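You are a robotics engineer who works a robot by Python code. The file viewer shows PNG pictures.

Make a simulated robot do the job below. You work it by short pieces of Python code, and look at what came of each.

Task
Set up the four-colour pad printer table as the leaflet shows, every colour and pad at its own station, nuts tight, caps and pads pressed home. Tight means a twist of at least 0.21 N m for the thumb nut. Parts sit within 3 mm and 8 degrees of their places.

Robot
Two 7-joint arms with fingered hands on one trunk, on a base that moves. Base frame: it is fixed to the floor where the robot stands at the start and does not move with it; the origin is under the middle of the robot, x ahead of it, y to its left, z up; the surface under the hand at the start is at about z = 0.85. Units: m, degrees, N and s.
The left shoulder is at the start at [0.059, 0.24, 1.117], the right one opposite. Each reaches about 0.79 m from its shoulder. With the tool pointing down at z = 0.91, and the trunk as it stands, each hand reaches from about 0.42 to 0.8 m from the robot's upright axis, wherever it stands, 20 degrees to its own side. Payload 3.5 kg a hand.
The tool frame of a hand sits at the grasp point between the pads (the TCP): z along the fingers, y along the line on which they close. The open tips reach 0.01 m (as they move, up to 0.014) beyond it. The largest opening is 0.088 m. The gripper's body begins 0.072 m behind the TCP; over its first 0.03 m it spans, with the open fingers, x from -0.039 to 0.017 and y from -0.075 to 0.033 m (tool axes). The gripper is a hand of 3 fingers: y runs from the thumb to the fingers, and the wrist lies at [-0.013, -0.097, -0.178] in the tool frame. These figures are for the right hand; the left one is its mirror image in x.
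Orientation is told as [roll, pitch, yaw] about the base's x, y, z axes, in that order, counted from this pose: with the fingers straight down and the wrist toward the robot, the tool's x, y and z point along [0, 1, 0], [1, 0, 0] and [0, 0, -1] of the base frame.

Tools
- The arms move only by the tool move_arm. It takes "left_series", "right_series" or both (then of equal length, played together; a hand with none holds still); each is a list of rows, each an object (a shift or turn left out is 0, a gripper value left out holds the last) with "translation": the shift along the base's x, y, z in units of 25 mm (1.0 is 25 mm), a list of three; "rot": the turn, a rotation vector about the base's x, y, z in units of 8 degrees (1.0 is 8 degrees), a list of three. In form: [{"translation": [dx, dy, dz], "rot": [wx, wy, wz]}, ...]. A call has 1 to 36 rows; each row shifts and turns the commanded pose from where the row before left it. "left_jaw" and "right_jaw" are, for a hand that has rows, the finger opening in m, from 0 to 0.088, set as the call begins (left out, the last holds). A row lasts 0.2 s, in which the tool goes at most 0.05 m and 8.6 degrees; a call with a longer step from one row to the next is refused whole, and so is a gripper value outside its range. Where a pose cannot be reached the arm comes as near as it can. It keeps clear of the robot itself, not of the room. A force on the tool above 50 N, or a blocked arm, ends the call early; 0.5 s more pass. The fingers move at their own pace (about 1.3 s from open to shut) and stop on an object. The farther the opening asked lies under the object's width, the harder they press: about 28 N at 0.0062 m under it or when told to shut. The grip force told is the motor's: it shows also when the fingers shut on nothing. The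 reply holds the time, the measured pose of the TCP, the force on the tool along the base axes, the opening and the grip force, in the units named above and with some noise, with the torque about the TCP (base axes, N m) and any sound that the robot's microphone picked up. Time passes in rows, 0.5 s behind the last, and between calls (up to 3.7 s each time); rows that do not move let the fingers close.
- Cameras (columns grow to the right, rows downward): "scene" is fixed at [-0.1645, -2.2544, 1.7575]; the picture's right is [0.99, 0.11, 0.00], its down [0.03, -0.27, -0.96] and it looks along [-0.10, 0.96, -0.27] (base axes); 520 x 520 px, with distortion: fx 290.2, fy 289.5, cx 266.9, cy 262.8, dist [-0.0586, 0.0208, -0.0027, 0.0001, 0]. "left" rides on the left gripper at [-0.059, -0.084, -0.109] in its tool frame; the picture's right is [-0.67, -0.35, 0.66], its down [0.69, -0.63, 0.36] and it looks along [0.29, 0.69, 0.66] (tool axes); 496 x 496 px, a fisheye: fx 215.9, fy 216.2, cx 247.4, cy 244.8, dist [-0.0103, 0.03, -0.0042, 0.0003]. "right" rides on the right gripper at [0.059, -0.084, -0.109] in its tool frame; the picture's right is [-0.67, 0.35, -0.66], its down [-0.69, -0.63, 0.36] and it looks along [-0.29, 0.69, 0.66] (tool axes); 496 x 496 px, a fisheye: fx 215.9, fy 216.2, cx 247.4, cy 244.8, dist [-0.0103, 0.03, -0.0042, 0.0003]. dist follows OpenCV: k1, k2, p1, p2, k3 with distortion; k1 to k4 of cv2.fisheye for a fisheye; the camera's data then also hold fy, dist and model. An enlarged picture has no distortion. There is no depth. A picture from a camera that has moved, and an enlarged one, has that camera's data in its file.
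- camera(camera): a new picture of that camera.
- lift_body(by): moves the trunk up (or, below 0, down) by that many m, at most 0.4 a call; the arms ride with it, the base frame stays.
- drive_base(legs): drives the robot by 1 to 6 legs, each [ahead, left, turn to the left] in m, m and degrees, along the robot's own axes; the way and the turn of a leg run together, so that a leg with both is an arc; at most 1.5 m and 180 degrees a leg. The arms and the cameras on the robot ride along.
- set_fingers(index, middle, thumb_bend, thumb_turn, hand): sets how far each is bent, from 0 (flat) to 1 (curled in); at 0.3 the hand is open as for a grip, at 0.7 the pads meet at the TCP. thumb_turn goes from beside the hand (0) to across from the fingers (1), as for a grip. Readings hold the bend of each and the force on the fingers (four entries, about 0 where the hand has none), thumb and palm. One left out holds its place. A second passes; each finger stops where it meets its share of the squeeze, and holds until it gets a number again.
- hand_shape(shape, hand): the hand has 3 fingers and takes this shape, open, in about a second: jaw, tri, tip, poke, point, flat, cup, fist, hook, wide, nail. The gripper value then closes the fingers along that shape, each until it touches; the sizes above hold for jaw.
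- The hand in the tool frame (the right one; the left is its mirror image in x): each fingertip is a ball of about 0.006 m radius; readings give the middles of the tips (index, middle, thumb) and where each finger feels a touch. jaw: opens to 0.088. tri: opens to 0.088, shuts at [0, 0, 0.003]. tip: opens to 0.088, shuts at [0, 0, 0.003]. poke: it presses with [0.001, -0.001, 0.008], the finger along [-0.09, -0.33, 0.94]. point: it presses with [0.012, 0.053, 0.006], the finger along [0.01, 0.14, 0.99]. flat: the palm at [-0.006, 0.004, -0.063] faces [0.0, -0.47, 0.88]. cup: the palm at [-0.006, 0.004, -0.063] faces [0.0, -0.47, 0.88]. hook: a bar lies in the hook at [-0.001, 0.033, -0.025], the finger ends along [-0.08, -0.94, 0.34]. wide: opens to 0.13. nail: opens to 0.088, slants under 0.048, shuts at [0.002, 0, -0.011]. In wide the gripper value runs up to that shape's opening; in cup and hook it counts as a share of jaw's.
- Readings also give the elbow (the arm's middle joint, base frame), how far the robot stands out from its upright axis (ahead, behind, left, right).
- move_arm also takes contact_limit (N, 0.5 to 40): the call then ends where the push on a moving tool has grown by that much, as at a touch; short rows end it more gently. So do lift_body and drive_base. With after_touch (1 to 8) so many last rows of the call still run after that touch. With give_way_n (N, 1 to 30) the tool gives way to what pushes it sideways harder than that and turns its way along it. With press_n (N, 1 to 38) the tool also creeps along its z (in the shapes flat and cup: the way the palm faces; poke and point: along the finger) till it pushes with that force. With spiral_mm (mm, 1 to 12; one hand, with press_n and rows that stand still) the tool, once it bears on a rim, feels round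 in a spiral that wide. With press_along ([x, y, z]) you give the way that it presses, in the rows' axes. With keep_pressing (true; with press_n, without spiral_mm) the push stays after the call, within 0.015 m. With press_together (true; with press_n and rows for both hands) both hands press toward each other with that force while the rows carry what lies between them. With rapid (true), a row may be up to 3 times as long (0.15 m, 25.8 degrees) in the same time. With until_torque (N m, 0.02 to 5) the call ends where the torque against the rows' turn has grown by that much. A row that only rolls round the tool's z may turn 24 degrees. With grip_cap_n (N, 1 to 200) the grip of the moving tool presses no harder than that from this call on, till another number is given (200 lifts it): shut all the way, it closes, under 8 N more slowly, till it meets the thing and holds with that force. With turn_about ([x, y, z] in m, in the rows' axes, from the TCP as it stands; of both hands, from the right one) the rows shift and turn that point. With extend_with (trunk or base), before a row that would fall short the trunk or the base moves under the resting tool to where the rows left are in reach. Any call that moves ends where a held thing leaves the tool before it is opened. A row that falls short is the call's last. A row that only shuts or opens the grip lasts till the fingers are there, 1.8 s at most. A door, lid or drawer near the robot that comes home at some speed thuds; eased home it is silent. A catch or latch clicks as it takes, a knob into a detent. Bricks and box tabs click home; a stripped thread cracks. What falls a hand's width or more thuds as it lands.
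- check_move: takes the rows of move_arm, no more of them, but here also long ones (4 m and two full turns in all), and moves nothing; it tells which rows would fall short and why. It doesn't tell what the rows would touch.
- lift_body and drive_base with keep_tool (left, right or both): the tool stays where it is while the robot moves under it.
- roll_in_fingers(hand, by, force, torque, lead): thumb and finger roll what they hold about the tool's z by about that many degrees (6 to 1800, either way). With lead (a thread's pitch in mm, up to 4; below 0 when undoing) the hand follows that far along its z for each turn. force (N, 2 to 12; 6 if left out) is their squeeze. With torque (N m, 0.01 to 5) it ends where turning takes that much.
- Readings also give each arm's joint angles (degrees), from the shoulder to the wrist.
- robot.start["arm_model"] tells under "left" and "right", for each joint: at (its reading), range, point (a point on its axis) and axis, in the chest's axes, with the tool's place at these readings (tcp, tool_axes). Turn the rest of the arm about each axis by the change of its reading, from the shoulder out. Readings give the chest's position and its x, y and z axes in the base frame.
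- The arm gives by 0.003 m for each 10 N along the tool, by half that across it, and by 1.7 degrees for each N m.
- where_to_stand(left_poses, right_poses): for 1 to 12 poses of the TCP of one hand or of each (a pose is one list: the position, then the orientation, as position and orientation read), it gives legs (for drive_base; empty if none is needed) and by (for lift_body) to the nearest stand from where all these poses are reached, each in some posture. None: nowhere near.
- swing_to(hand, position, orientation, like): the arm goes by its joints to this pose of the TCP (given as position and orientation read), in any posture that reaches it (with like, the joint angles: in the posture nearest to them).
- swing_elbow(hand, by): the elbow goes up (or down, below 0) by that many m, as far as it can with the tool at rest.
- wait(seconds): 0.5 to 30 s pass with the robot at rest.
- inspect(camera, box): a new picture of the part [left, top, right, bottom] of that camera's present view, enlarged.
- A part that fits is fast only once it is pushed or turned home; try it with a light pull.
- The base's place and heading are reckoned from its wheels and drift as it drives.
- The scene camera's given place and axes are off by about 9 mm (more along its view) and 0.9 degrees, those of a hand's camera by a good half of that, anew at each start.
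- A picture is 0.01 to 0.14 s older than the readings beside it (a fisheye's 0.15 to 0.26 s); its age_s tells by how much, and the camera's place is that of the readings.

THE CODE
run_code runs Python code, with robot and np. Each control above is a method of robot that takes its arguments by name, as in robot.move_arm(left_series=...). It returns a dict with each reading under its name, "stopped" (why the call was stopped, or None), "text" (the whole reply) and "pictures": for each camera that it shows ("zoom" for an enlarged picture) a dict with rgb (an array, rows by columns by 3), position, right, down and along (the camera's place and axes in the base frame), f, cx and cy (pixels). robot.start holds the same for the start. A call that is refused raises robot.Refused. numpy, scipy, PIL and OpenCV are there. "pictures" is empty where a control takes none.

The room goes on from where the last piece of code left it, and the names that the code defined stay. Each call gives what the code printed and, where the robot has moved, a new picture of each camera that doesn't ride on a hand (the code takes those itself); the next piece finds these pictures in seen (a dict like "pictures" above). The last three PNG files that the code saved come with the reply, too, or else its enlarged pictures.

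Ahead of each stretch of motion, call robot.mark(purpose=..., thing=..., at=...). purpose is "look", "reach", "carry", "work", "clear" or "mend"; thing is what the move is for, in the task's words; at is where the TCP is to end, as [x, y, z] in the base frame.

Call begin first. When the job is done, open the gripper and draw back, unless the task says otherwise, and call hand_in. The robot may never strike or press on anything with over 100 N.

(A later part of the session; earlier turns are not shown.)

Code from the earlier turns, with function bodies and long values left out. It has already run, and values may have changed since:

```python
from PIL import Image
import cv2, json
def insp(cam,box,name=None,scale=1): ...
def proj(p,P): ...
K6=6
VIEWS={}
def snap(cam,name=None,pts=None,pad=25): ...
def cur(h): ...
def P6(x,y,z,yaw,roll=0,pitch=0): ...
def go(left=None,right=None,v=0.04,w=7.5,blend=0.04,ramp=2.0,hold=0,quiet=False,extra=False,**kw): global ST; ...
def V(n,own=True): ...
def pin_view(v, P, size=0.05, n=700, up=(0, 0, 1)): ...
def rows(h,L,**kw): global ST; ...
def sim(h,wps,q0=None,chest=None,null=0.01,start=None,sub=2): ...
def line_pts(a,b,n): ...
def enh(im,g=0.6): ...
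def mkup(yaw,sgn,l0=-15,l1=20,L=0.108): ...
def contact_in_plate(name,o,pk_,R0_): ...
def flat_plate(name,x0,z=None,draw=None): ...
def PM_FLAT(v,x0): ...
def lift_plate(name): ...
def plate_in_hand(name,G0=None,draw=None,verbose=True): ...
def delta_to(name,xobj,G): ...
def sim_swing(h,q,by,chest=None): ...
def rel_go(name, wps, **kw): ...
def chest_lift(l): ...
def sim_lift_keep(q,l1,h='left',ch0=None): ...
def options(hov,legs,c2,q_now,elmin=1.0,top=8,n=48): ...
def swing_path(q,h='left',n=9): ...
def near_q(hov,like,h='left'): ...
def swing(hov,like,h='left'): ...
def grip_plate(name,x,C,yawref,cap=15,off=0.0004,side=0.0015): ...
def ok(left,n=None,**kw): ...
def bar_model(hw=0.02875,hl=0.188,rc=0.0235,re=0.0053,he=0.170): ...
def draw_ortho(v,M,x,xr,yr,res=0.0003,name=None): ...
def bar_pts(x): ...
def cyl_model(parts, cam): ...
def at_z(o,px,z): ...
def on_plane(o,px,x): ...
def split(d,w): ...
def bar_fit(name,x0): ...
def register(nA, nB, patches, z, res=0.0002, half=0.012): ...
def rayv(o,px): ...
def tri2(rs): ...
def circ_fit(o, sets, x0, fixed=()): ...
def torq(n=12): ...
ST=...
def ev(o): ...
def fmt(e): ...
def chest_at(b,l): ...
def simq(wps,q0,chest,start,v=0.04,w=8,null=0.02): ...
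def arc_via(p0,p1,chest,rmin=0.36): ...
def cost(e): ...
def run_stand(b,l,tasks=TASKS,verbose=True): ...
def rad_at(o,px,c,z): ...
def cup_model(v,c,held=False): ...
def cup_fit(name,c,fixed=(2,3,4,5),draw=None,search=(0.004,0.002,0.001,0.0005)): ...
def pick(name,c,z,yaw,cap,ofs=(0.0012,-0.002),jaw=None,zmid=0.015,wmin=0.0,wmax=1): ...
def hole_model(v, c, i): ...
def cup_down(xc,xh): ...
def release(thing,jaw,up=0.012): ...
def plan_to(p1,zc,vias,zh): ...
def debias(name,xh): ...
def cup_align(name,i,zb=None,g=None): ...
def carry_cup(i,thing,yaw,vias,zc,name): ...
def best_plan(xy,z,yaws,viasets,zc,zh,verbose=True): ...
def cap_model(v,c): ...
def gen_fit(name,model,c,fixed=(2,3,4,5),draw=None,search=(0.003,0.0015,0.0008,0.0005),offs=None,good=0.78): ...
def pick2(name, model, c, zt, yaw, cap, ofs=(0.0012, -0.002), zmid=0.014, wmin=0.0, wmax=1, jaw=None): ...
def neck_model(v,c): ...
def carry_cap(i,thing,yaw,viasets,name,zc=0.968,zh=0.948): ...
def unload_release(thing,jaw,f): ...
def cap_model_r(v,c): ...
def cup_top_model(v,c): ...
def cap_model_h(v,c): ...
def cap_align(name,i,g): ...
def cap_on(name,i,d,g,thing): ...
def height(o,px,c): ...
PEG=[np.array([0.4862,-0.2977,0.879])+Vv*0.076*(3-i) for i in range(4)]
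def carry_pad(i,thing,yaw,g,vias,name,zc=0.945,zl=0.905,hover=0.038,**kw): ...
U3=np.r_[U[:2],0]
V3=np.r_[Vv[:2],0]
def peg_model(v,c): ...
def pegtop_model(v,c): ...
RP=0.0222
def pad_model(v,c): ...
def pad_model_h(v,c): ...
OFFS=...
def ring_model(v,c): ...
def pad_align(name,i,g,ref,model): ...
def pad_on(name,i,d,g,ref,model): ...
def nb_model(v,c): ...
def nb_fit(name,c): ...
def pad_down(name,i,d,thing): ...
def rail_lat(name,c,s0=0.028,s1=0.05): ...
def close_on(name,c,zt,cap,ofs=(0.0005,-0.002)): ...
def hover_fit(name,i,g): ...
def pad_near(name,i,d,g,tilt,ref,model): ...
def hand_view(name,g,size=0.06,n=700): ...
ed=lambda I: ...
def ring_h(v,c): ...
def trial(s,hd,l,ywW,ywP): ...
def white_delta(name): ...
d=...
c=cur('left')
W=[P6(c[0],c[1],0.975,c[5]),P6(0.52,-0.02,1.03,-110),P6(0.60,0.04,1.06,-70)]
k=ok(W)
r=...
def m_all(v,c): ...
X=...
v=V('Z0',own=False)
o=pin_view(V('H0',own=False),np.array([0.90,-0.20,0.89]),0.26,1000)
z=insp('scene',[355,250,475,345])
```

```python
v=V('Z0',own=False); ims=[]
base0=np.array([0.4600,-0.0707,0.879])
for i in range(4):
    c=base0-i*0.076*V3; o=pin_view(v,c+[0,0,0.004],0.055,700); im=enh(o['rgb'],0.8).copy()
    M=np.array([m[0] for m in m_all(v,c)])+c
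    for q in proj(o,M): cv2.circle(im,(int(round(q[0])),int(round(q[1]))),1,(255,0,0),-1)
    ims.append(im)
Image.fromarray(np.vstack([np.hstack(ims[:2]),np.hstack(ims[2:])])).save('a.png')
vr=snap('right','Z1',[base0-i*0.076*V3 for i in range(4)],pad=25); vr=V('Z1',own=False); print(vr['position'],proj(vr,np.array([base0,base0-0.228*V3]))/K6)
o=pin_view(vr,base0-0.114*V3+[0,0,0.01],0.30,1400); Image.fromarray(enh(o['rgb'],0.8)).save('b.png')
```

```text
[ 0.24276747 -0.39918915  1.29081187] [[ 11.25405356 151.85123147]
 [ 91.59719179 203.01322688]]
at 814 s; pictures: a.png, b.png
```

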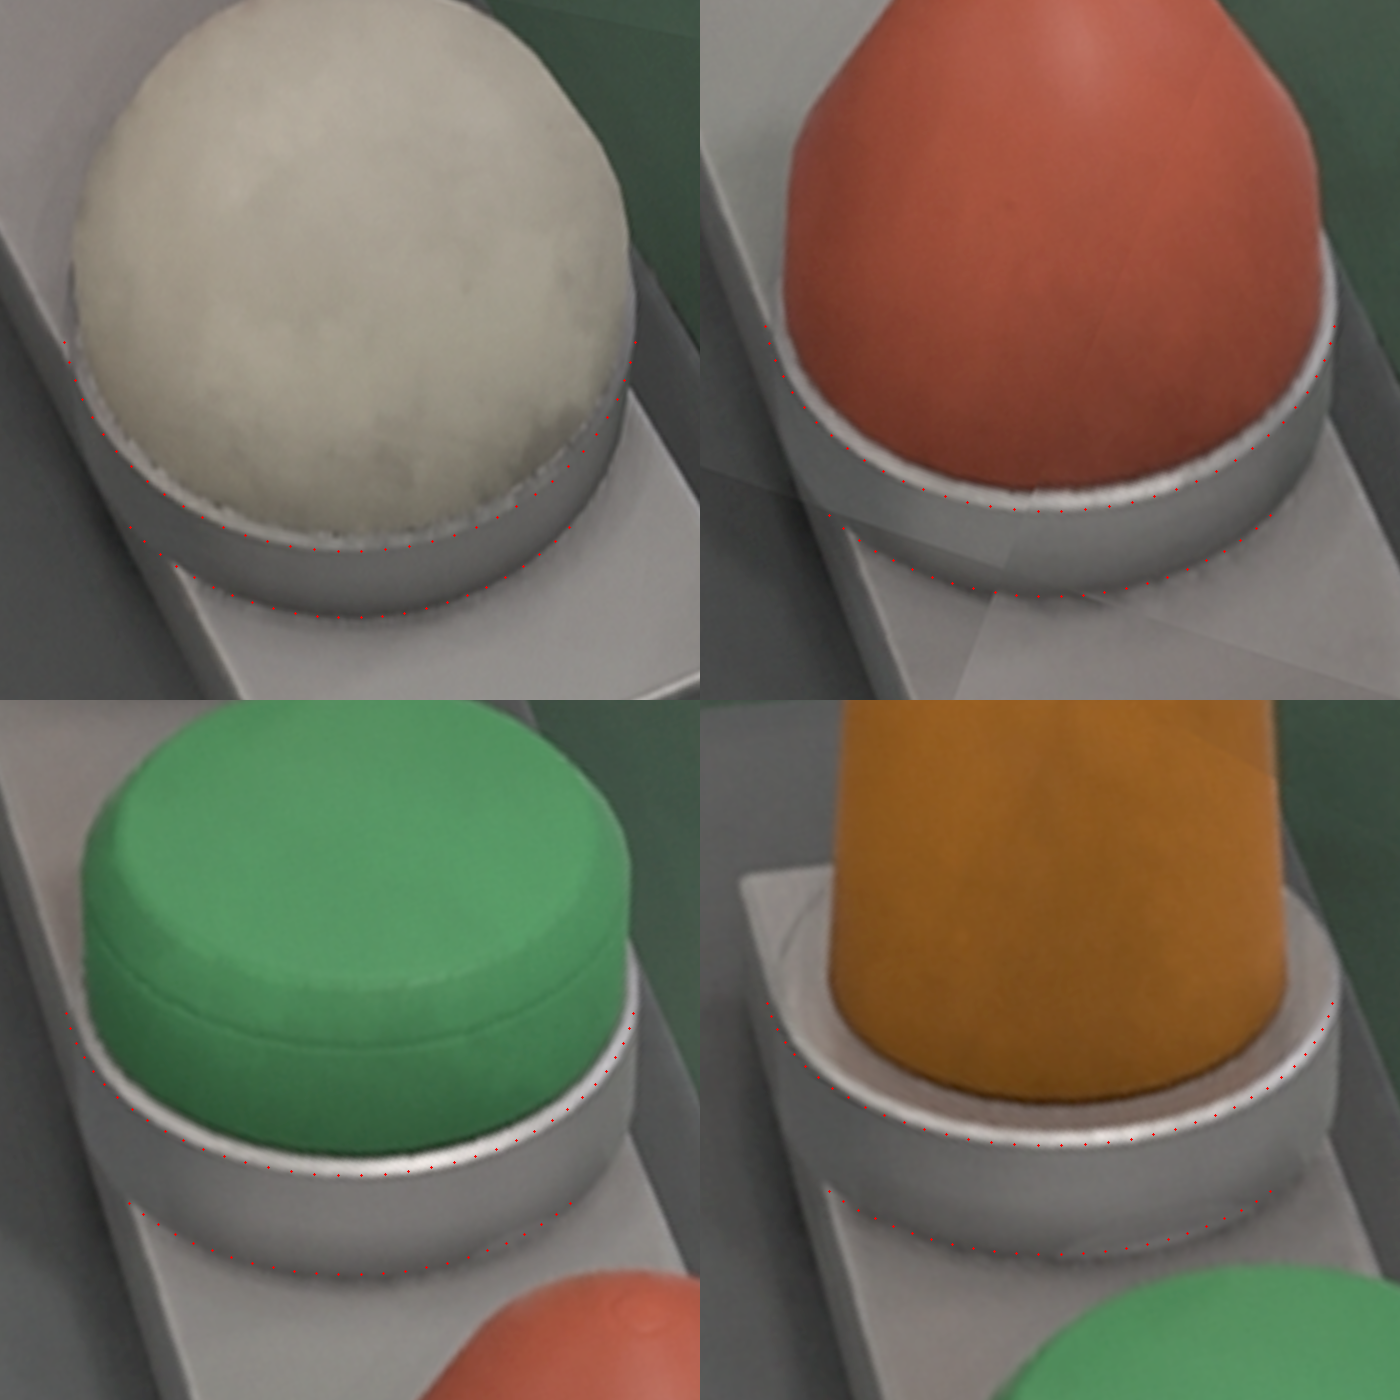

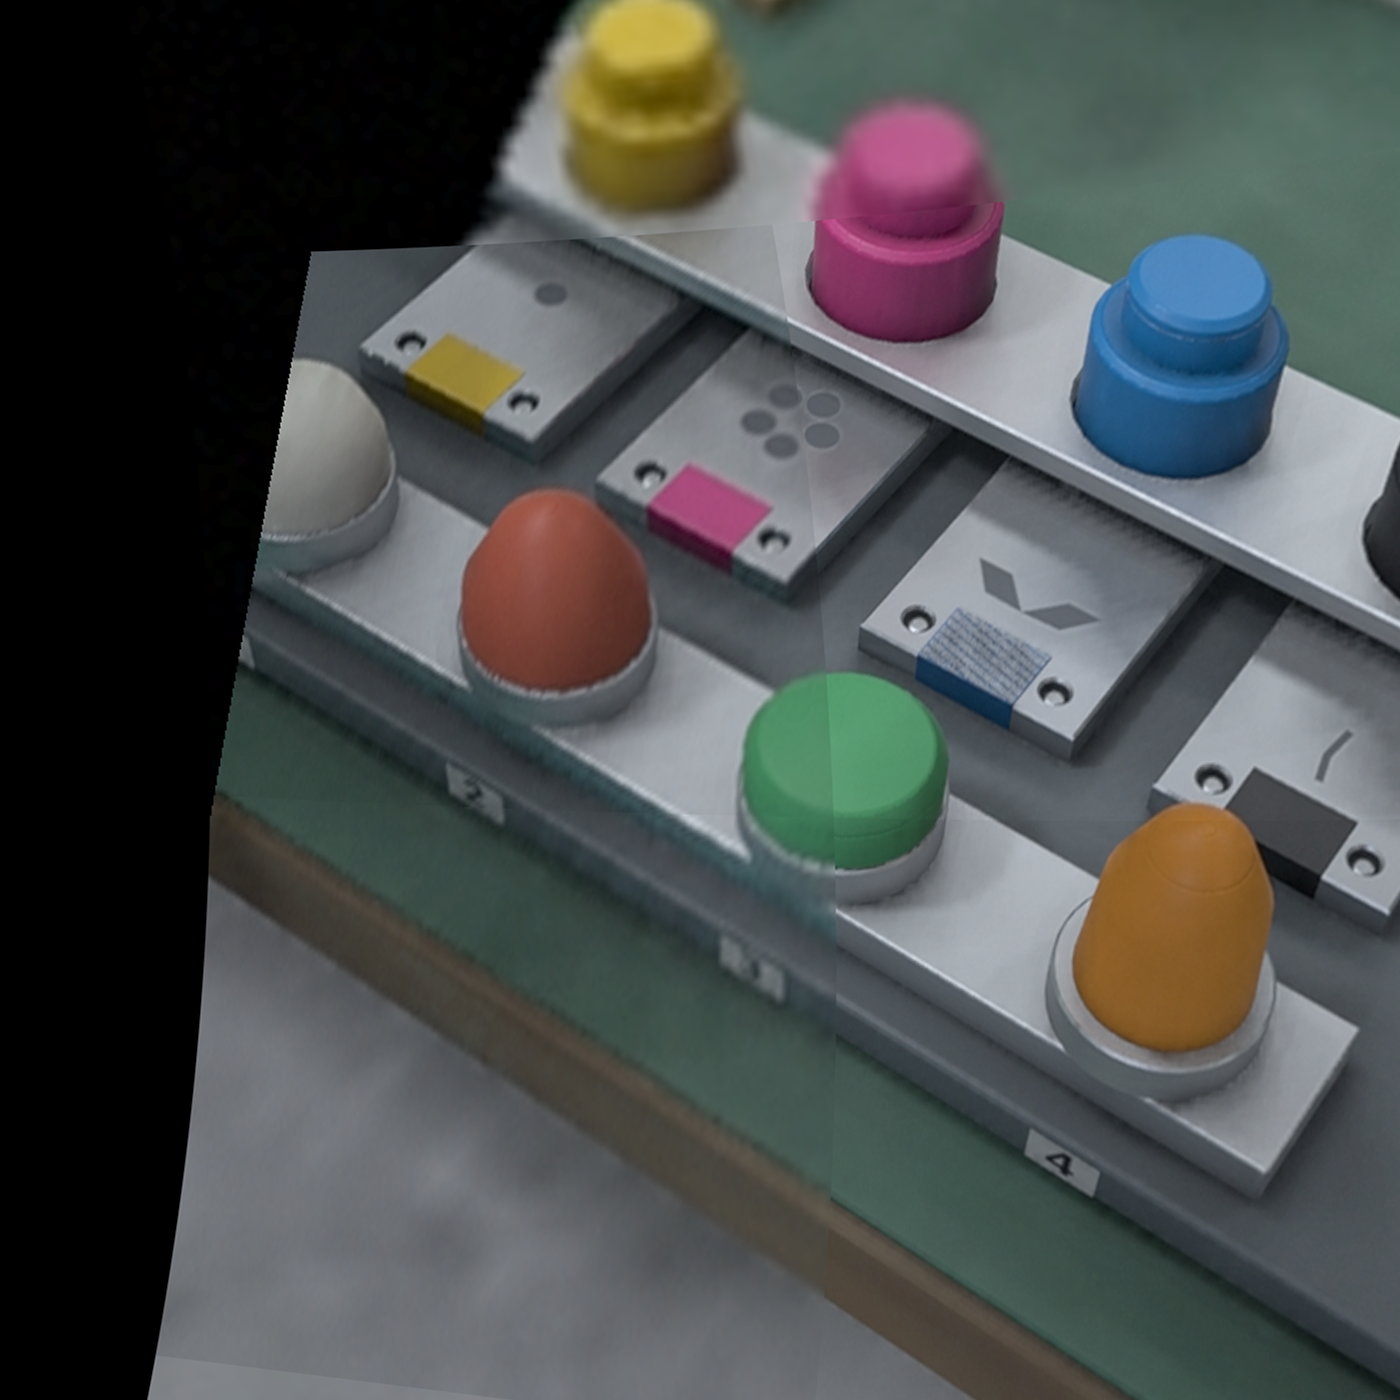

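Request:
hand_in()

```text
Handed in.
```

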